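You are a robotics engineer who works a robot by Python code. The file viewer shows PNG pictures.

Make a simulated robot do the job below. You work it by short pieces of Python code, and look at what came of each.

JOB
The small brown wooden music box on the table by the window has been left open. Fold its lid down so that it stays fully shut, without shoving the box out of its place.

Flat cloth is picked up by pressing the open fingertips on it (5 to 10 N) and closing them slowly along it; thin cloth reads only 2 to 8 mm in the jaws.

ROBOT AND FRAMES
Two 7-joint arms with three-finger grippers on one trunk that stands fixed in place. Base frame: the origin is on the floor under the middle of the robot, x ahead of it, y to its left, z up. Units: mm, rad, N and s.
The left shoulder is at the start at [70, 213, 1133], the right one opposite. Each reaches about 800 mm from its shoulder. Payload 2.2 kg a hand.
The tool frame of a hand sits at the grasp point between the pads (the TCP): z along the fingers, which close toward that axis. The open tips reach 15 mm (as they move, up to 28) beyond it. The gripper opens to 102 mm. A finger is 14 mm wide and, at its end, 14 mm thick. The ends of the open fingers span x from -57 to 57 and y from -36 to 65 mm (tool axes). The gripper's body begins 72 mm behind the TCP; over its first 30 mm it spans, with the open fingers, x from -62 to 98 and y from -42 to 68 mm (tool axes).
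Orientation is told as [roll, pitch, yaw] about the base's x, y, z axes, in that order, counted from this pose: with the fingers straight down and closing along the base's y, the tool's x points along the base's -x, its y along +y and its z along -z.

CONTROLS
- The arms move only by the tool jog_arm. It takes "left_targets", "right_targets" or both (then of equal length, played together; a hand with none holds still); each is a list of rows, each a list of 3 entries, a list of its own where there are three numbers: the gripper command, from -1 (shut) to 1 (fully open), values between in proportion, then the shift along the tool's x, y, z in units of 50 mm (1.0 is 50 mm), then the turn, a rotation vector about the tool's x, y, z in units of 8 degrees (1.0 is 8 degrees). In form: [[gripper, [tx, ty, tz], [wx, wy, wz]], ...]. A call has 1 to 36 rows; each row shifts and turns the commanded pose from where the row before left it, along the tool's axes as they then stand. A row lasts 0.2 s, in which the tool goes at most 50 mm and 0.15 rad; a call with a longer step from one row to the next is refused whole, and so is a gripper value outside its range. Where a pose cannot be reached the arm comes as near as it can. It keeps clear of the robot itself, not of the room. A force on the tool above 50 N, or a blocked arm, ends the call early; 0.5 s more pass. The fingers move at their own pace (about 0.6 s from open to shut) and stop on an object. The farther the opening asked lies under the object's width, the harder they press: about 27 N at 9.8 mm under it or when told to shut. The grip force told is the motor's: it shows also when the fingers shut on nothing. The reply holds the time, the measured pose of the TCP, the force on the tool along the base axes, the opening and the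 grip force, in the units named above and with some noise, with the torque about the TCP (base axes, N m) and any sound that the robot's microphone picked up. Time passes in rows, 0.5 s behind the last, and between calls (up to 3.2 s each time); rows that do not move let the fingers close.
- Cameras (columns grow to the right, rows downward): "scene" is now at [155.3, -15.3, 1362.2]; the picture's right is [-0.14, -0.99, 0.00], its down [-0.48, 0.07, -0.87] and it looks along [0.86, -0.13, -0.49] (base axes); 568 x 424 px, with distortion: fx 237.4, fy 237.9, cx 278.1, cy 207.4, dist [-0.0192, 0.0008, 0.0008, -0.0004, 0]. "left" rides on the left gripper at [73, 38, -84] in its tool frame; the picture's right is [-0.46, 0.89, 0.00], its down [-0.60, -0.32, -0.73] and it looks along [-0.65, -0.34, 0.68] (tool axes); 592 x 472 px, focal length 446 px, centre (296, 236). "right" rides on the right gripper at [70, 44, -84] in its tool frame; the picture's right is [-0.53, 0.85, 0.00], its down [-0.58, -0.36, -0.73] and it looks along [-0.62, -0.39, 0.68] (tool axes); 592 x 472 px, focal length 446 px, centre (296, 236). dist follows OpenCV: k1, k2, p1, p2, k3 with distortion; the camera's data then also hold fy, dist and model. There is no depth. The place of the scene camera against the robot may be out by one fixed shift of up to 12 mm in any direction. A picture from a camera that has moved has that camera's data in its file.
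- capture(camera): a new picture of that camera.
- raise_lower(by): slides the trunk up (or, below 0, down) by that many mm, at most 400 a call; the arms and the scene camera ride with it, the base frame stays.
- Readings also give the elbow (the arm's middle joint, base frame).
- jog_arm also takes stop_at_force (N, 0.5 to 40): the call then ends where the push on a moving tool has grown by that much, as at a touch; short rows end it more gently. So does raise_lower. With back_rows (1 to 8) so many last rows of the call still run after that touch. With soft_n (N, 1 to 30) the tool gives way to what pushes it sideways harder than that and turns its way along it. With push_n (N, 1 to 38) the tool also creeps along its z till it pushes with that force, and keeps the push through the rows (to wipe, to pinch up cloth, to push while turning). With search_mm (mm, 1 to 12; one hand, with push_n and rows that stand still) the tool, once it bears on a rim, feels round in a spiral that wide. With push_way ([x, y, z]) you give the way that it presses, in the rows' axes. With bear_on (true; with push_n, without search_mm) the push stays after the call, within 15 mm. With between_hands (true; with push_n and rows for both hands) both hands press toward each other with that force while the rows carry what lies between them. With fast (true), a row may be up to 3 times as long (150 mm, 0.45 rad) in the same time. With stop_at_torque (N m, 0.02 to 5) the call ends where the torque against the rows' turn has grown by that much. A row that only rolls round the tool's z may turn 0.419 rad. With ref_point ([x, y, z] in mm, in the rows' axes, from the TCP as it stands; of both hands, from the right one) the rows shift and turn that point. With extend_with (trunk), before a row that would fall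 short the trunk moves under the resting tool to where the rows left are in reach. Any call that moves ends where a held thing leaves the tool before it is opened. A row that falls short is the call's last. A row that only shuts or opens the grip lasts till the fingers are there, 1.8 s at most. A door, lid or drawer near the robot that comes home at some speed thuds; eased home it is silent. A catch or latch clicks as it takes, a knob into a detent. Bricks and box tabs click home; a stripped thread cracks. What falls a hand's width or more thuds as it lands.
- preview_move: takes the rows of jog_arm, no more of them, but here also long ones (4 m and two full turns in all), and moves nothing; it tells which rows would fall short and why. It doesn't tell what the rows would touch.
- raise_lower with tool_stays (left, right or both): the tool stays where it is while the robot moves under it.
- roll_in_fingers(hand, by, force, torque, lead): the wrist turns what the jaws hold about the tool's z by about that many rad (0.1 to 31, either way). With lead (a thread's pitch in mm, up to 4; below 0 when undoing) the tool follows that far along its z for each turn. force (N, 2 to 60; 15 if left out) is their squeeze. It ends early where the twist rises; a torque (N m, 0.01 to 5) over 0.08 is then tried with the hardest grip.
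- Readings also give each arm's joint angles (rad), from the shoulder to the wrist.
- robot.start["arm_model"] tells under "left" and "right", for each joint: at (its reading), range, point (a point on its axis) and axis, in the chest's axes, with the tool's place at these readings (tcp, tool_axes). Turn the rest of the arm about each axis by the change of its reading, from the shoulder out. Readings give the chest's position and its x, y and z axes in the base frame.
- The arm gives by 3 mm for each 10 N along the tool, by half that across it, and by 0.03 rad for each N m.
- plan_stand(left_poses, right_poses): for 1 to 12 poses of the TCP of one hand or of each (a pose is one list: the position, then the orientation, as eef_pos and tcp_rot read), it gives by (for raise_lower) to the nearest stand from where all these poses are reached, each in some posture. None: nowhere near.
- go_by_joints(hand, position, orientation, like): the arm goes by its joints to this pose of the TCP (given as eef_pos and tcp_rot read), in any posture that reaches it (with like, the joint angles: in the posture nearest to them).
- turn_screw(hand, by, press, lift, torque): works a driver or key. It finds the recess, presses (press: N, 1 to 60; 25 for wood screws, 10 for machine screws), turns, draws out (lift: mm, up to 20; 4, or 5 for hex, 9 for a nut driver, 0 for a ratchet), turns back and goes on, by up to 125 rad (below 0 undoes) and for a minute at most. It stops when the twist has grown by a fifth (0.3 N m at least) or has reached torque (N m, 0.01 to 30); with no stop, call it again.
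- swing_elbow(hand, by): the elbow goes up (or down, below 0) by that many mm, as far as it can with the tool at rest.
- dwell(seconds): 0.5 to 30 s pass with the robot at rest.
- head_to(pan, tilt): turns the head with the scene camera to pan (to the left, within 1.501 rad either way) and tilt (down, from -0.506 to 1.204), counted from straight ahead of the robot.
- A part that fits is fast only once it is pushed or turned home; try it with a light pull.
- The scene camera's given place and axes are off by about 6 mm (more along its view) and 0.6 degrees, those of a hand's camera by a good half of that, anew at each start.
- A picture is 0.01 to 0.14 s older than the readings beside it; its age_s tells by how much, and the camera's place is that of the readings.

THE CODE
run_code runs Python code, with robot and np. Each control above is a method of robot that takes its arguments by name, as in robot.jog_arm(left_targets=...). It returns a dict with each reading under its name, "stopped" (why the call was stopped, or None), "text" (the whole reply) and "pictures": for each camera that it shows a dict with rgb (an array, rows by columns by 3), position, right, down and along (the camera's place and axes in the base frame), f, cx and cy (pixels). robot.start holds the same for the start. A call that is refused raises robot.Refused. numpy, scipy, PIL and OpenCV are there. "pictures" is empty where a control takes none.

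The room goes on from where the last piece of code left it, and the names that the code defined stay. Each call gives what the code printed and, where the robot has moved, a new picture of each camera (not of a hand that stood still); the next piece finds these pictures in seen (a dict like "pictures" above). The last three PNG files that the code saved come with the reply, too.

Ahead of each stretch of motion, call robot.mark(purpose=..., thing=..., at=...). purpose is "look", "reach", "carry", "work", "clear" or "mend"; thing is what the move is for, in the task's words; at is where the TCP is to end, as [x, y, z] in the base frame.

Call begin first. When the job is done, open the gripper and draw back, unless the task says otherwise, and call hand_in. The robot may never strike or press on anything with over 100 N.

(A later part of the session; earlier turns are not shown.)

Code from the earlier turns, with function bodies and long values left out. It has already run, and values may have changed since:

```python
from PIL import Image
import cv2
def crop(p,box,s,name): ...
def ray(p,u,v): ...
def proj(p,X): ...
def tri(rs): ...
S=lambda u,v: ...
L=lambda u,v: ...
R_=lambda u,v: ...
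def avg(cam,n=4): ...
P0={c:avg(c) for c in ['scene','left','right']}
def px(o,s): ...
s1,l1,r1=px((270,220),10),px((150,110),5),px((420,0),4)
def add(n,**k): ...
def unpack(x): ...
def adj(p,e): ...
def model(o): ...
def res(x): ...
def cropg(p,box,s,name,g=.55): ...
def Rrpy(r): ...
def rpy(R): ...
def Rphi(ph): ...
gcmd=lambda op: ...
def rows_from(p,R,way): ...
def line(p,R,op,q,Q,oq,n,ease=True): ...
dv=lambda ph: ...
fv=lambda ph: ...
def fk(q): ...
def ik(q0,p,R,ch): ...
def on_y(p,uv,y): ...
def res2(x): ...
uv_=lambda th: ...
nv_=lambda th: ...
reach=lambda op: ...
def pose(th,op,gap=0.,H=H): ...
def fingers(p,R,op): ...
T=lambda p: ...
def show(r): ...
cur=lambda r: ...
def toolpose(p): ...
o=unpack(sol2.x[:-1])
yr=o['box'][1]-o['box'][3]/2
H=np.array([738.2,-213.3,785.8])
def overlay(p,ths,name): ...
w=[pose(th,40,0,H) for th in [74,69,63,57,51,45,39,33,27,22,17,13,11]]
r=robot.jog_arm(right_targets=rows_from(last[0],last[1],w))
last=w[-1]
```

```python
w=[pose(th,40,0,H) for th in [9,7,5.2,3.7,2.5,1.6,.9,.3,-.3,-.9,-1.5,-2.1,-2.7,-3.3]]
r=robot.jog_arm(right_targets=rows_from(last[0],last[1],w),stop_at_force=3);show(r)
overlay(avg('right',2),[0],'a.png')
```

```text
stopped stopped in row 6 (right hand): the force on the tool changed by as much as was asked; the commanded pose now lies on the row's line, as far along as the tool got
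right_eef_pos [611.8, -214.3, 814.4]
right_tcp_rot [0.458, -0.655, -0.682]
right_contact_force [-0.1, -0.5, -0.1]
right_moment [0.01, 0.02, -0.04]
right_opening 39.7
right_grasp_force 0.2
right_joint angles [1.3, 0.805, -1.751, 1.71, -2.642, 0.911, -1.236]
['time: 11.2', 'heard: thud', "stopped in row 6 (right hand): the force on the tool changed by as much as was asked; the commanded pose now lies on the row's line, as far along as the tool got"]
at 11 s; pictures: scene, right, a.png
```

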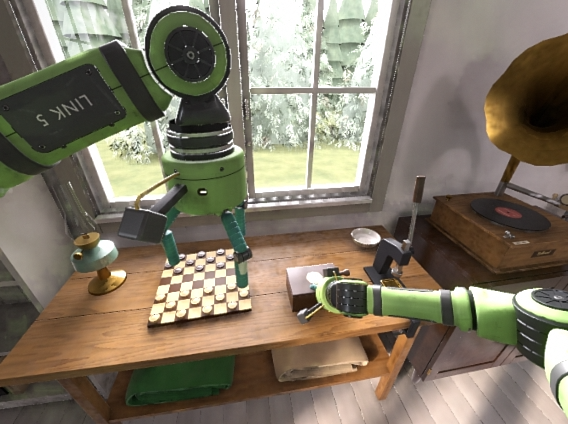

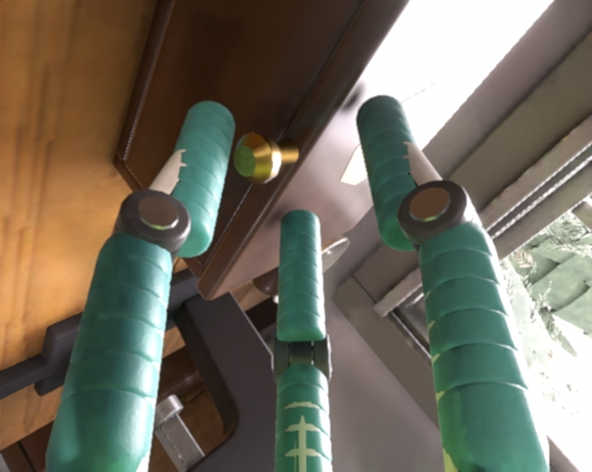

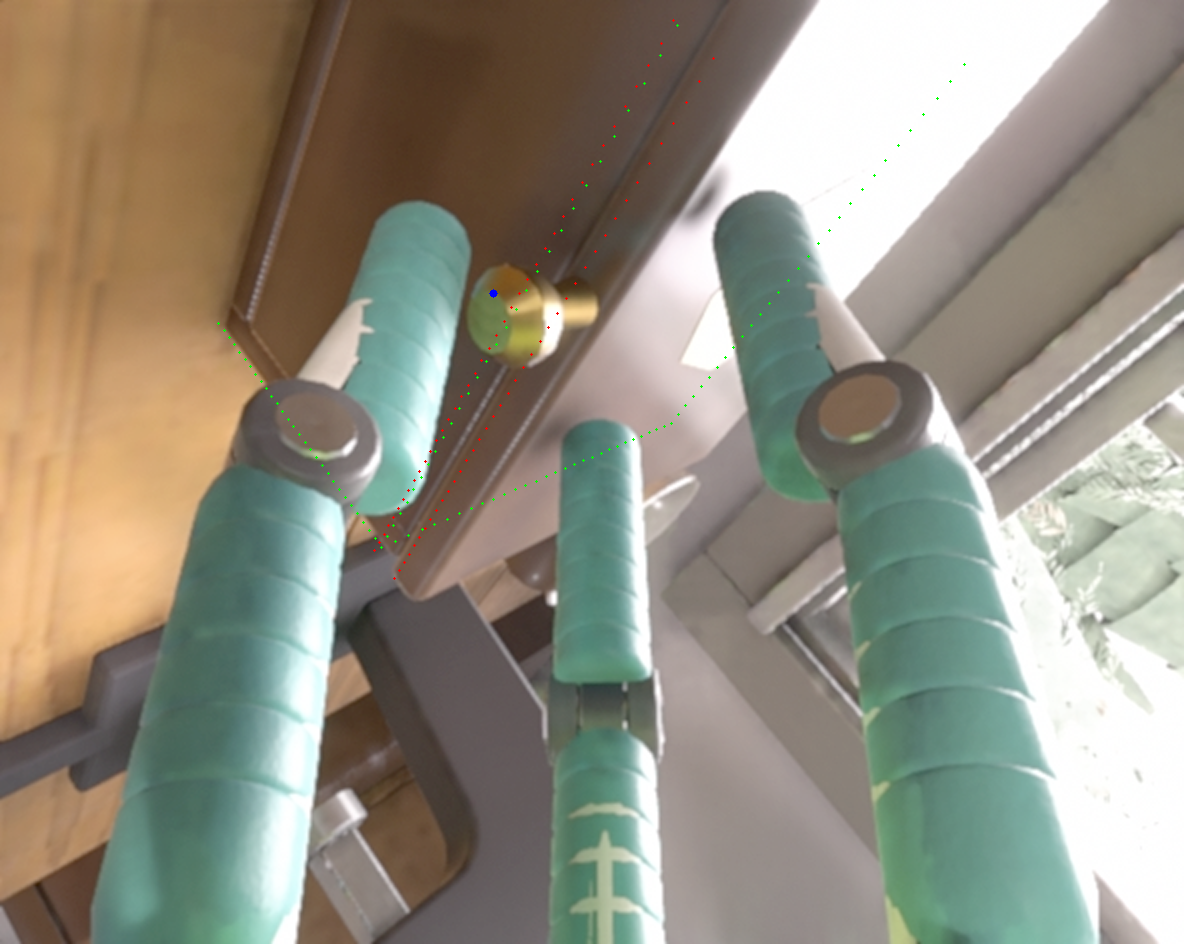

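```python
P3=avg('right');PL=avg('left')
cropg(P3,(160,190,300,320),8,'a.png');cropg(P3,(220,0,420,200),5,'b.png');cropg(PL,(150,110,330,270),6,'c.png')
print(toolpose(P3)[0],[ (t,pose(t,40,0,H)[0].round(1)) for t in (5,3.7,2.5,1.6,0)])
```

```text
[ 610.669 -212.703  816.698] [(5, array([ 611.2, -213.3,  814.5])), (3.7, array([ 610.6, -213.3,  812.1])), (2.5, array([ 610.2, -213.3,  809.8])), (1.6, array([ 609.8, -213.3,  808.1])), (0, array([ 609.3, -213.3,  805.1]))]
at 11 s; pictures: a.png, b.png, c.png
```

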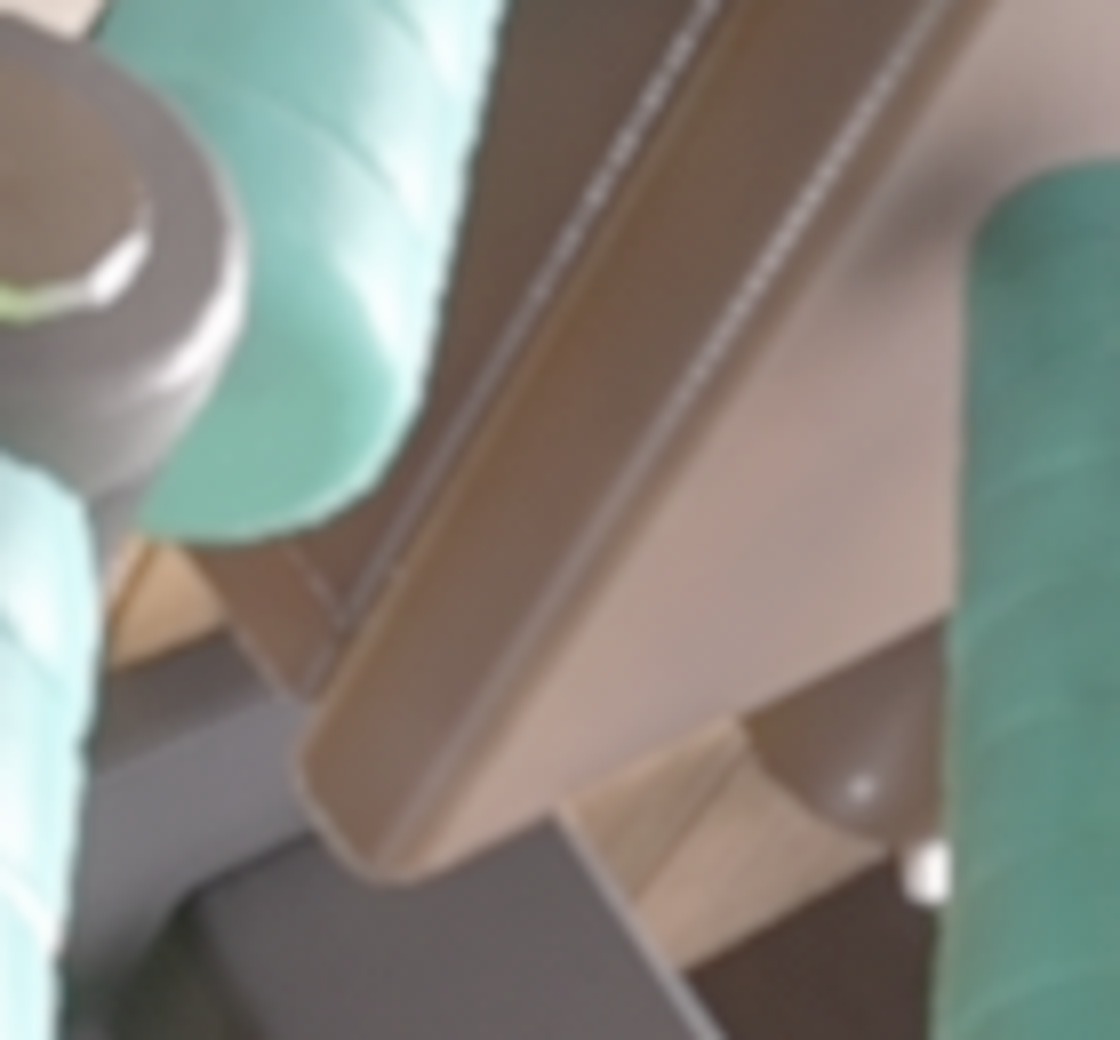

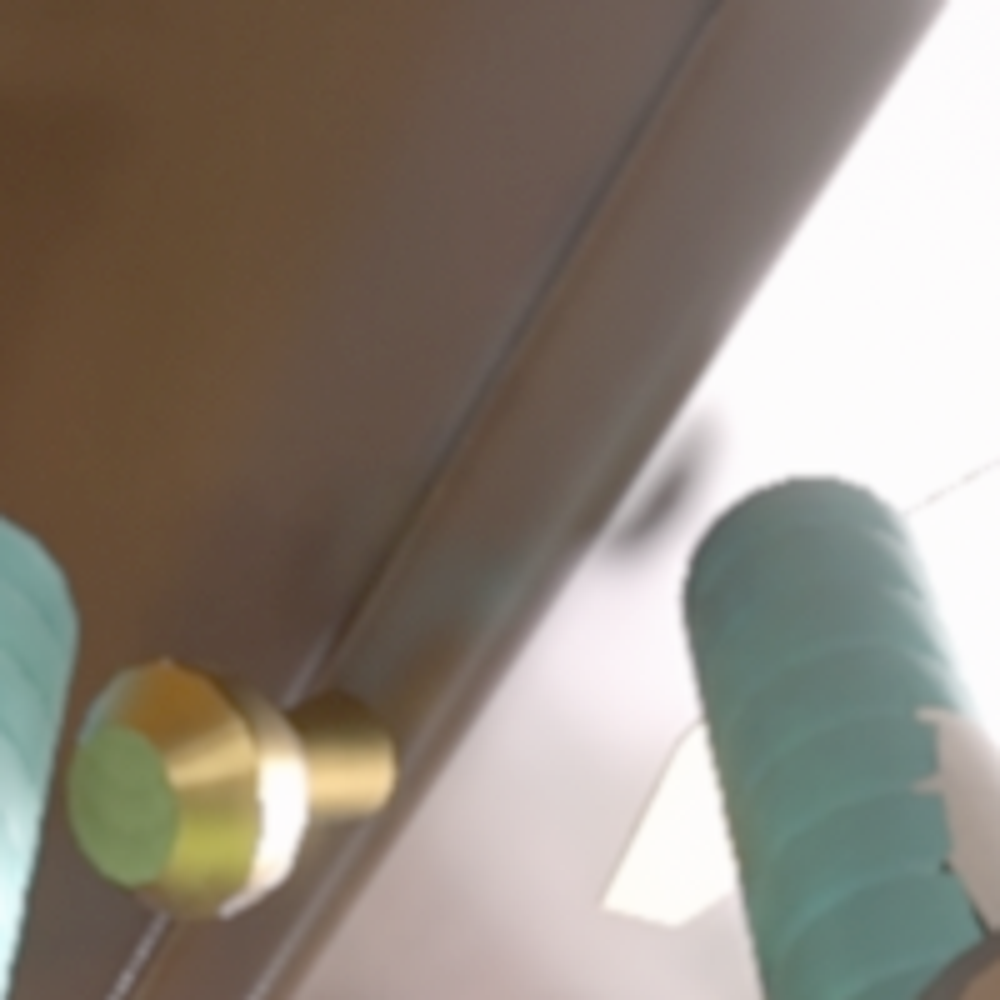

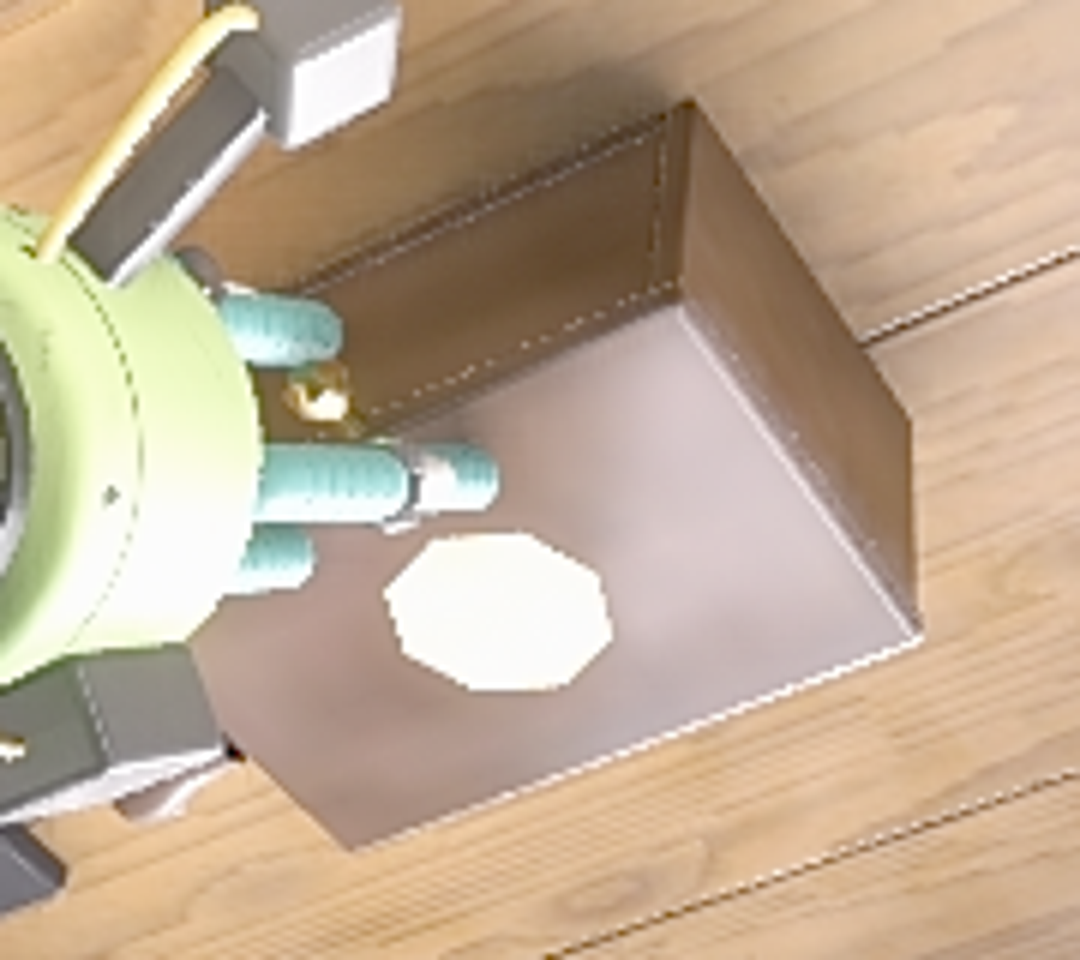

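```python
CL=adj(PL,o['left']);CL0=adj(P0['left'],o['left']);c6=px((150,110),6);yl=o['box'][1]+o['box'][3]/2
print('rim',on_y(CL0,l1(562,237),yl),on_y(CL0,l1(762,510),yl),'foot',on_y(CL0,l1(575,80),yl))
print('lid top',on_y(CL,c6(680,306),yl),on_y(CL,c6(923,635),yl),'foot',on_y(CL,c6(692,99),yl))
C3=adj(P3,o['right']);a3=px((160,190),8)
print('box corner',on_y(C3,a3(305,705),yr),'lid low',on_y(C3,a3(288,760),yr),'lid top',on_y(C3,a3(375,895),yr))
g=lambda p,b:cv2.resize((255*(p['rgb'][b[1]:b[3],b[0]:b[2]]/255.)**.6).astype(np.uint8),None,fx=9,fy=9,interpolation=cv2.INTER_CUBIC)
Image.fromarray(np.hstack([g(P0['left'],(240,120,315,225)),g(PL,(240,120,315,225))])).save('a.png')
cropg(avg('scene'),(275,255,355,320),12,'b.png')
```

```text
rim [ 623.637 -133.784  788.831] [ 733.172 -133.784  786.232] foot [ 623.487 -133.784  719.704]
lid top [ 626.365 -133.784  792.681] [ 737.648 -133.784  789.685] foot [ 624.399 -133.784  719.344]
box corner [ 627.928 -293.671  787.773] lid low [ 625.061 -293.671  790.228] lid top [ 624.53  -293.671  799.029]
at 11 s; pictures: a.png, b.png
```

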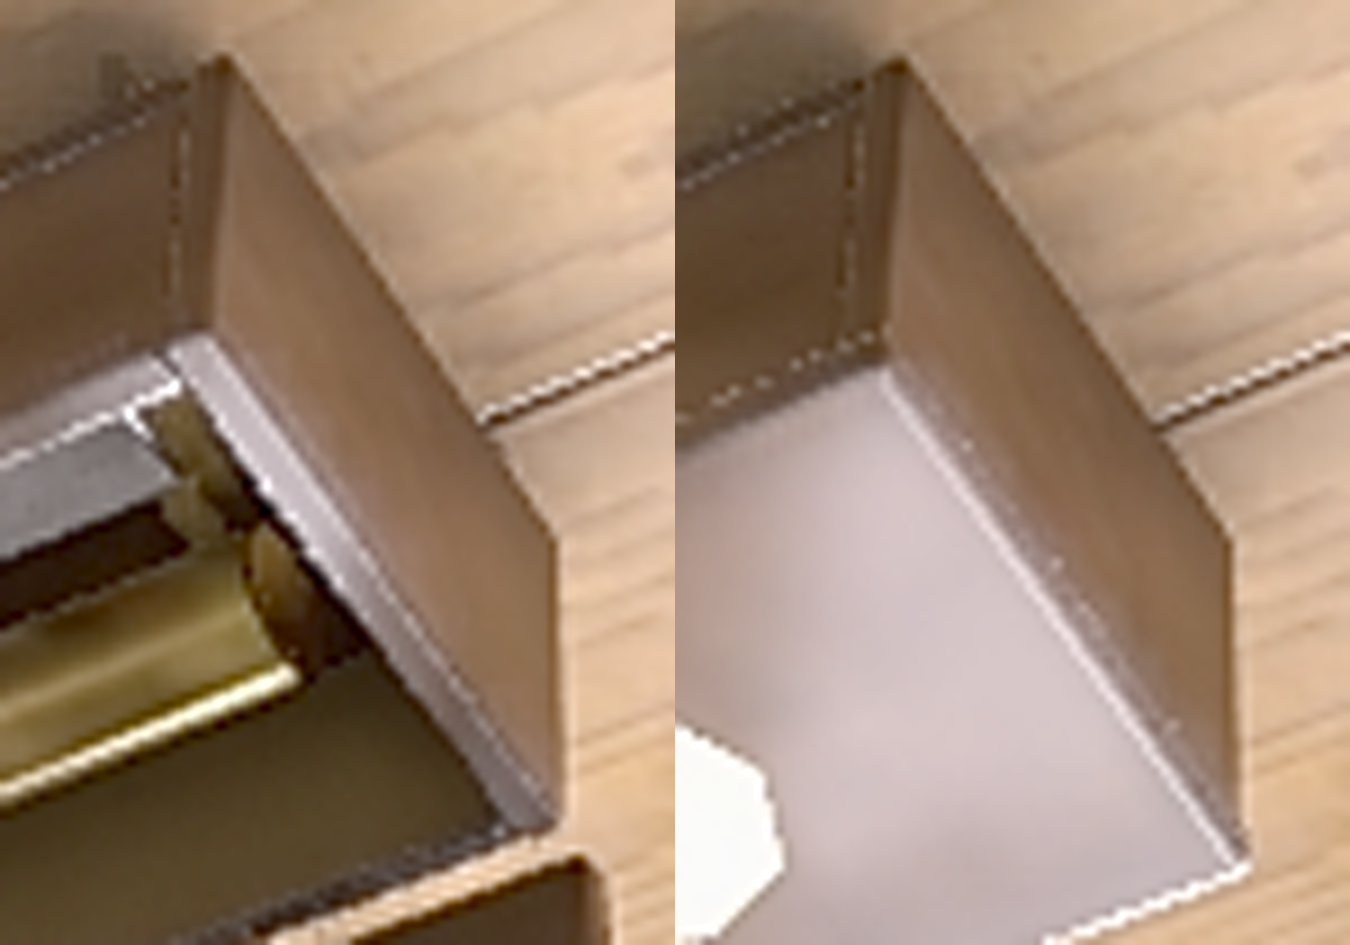

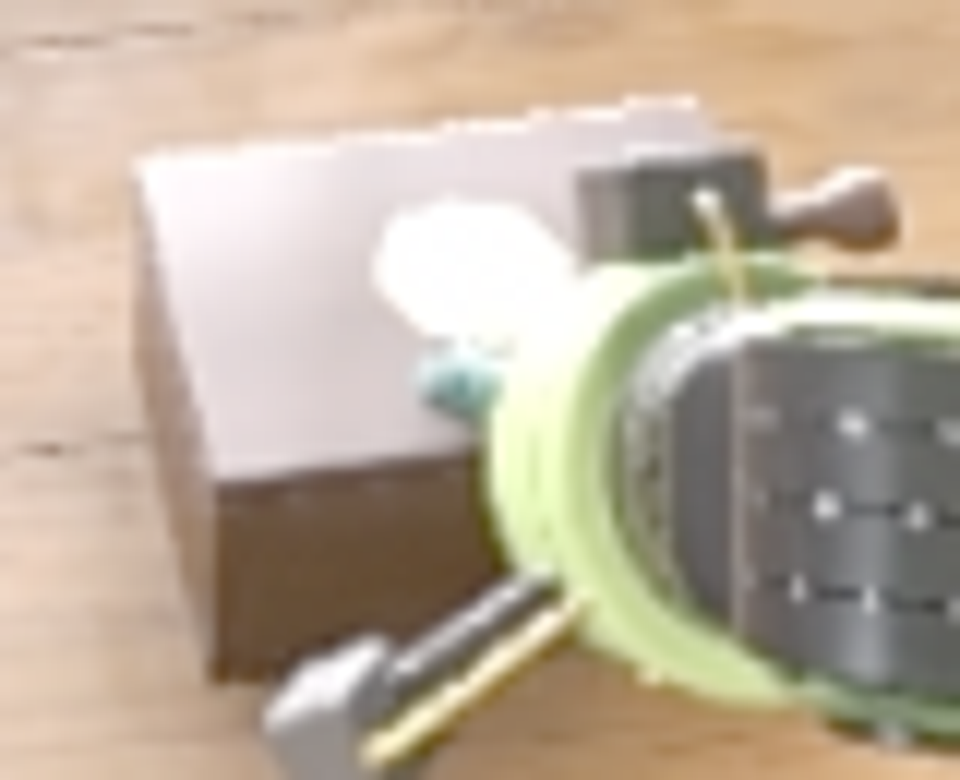

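```python
p,R=cur(r)
w=[(p+np.array(d,float),R,op) for d,op in [((-7,0,4),52),((-22,0,16),70),((-45,0,38),90),((-70,0,65),102),((-90,0,90),102),((-100,0,105),102)]]
rows=rows_from(p,R,w);t=robot.preview_move(right_targets=rows)['text'];print(t)
if 'would fall short' not in t:
    robot.mark(purpose='clear',thing='lid of the music box',at=[float(v) for v in w[-1][0]])
    r=robot.jog_arm(right_targets=rows);show(r)
    PL=avg('left');cropg(PL,(150,110,330,270),6,'a.png');cropg(avg('right'),(150,0,592,250),3,'b.png')
```

```text
every row is in reach
stopped None
right_eef_pos [511.5, -214.0, 918.3]
right_tcp_rot [0.457, -0.656, -0.675]
right_contact_force [-0.7, 0.0, -0.8]
right_moment [0.0, -0.02, 0.0]
right_opening 100.0
right_grasp_force 0.1
right_joint angles [1.449, 1.068, -1.672, 2.267, -2.522, 1.232, -1.223]
['time: 12.9']
at 13 s; pictures: scene, right, a.png, b.png
```

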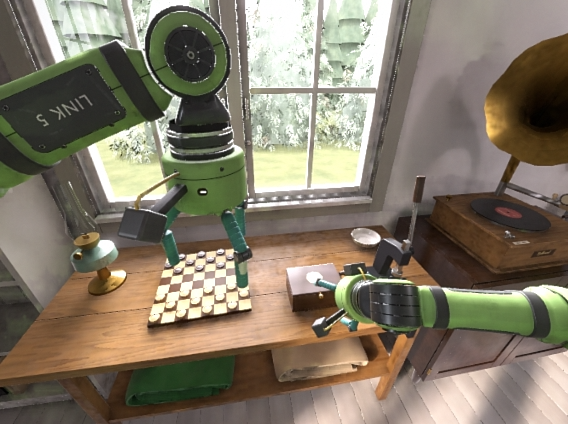

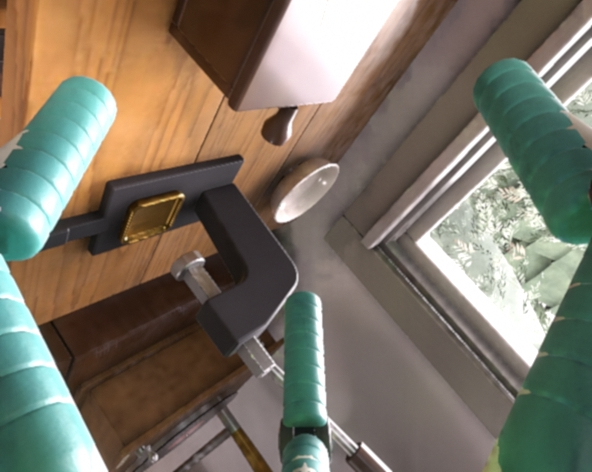

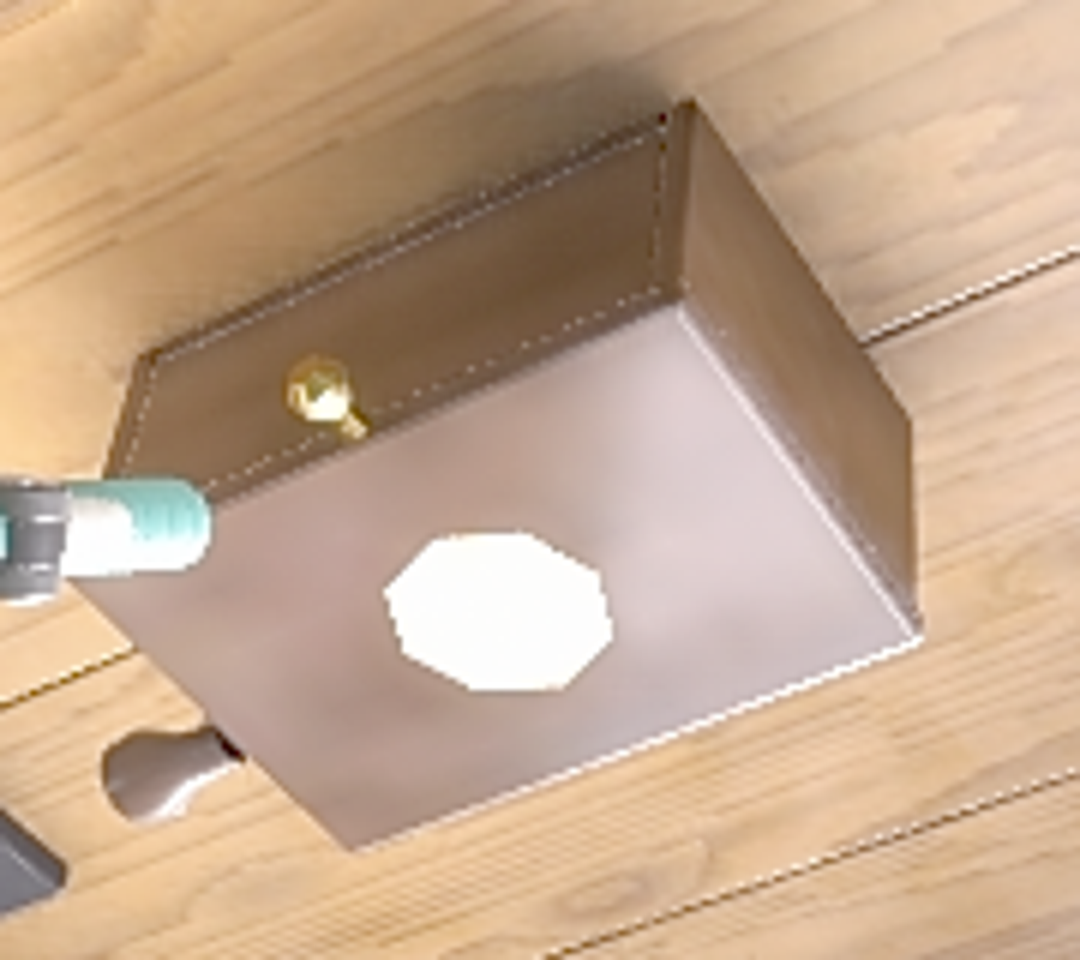

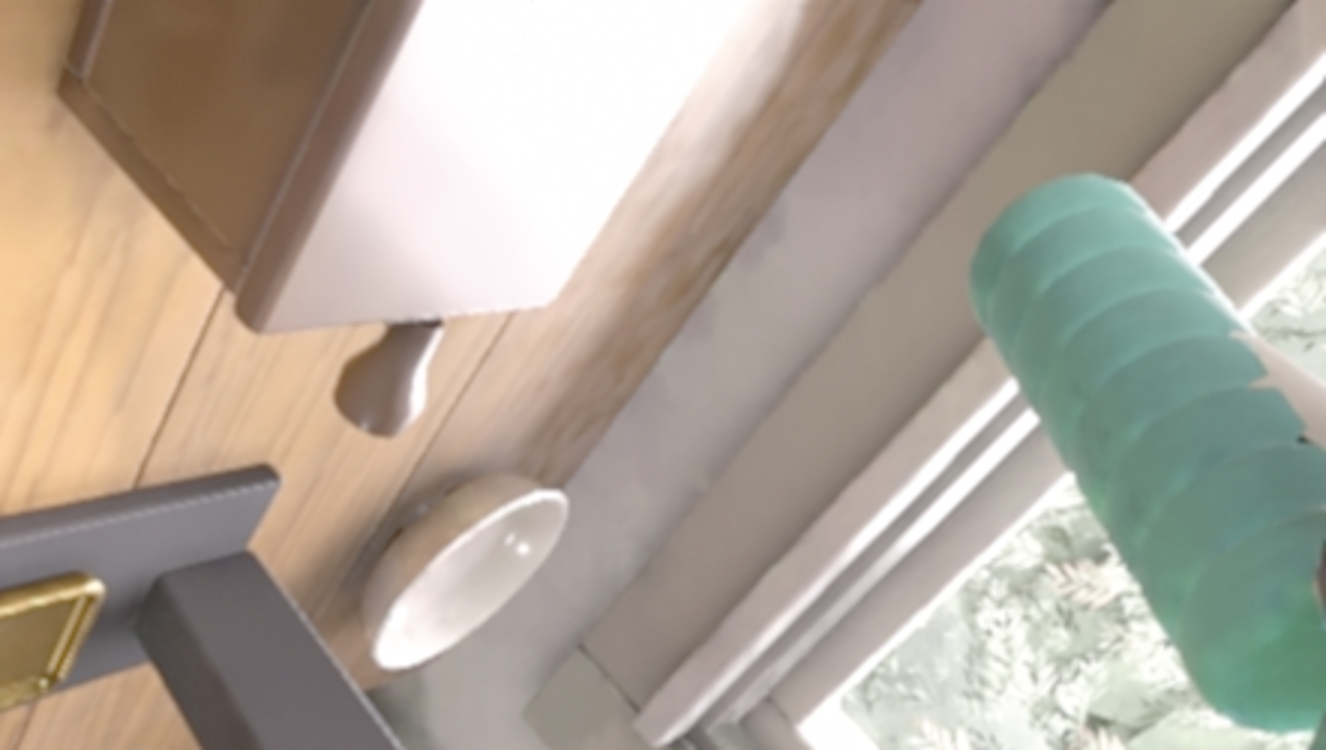

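Request:
hand_in()

```text
Handed in.
```

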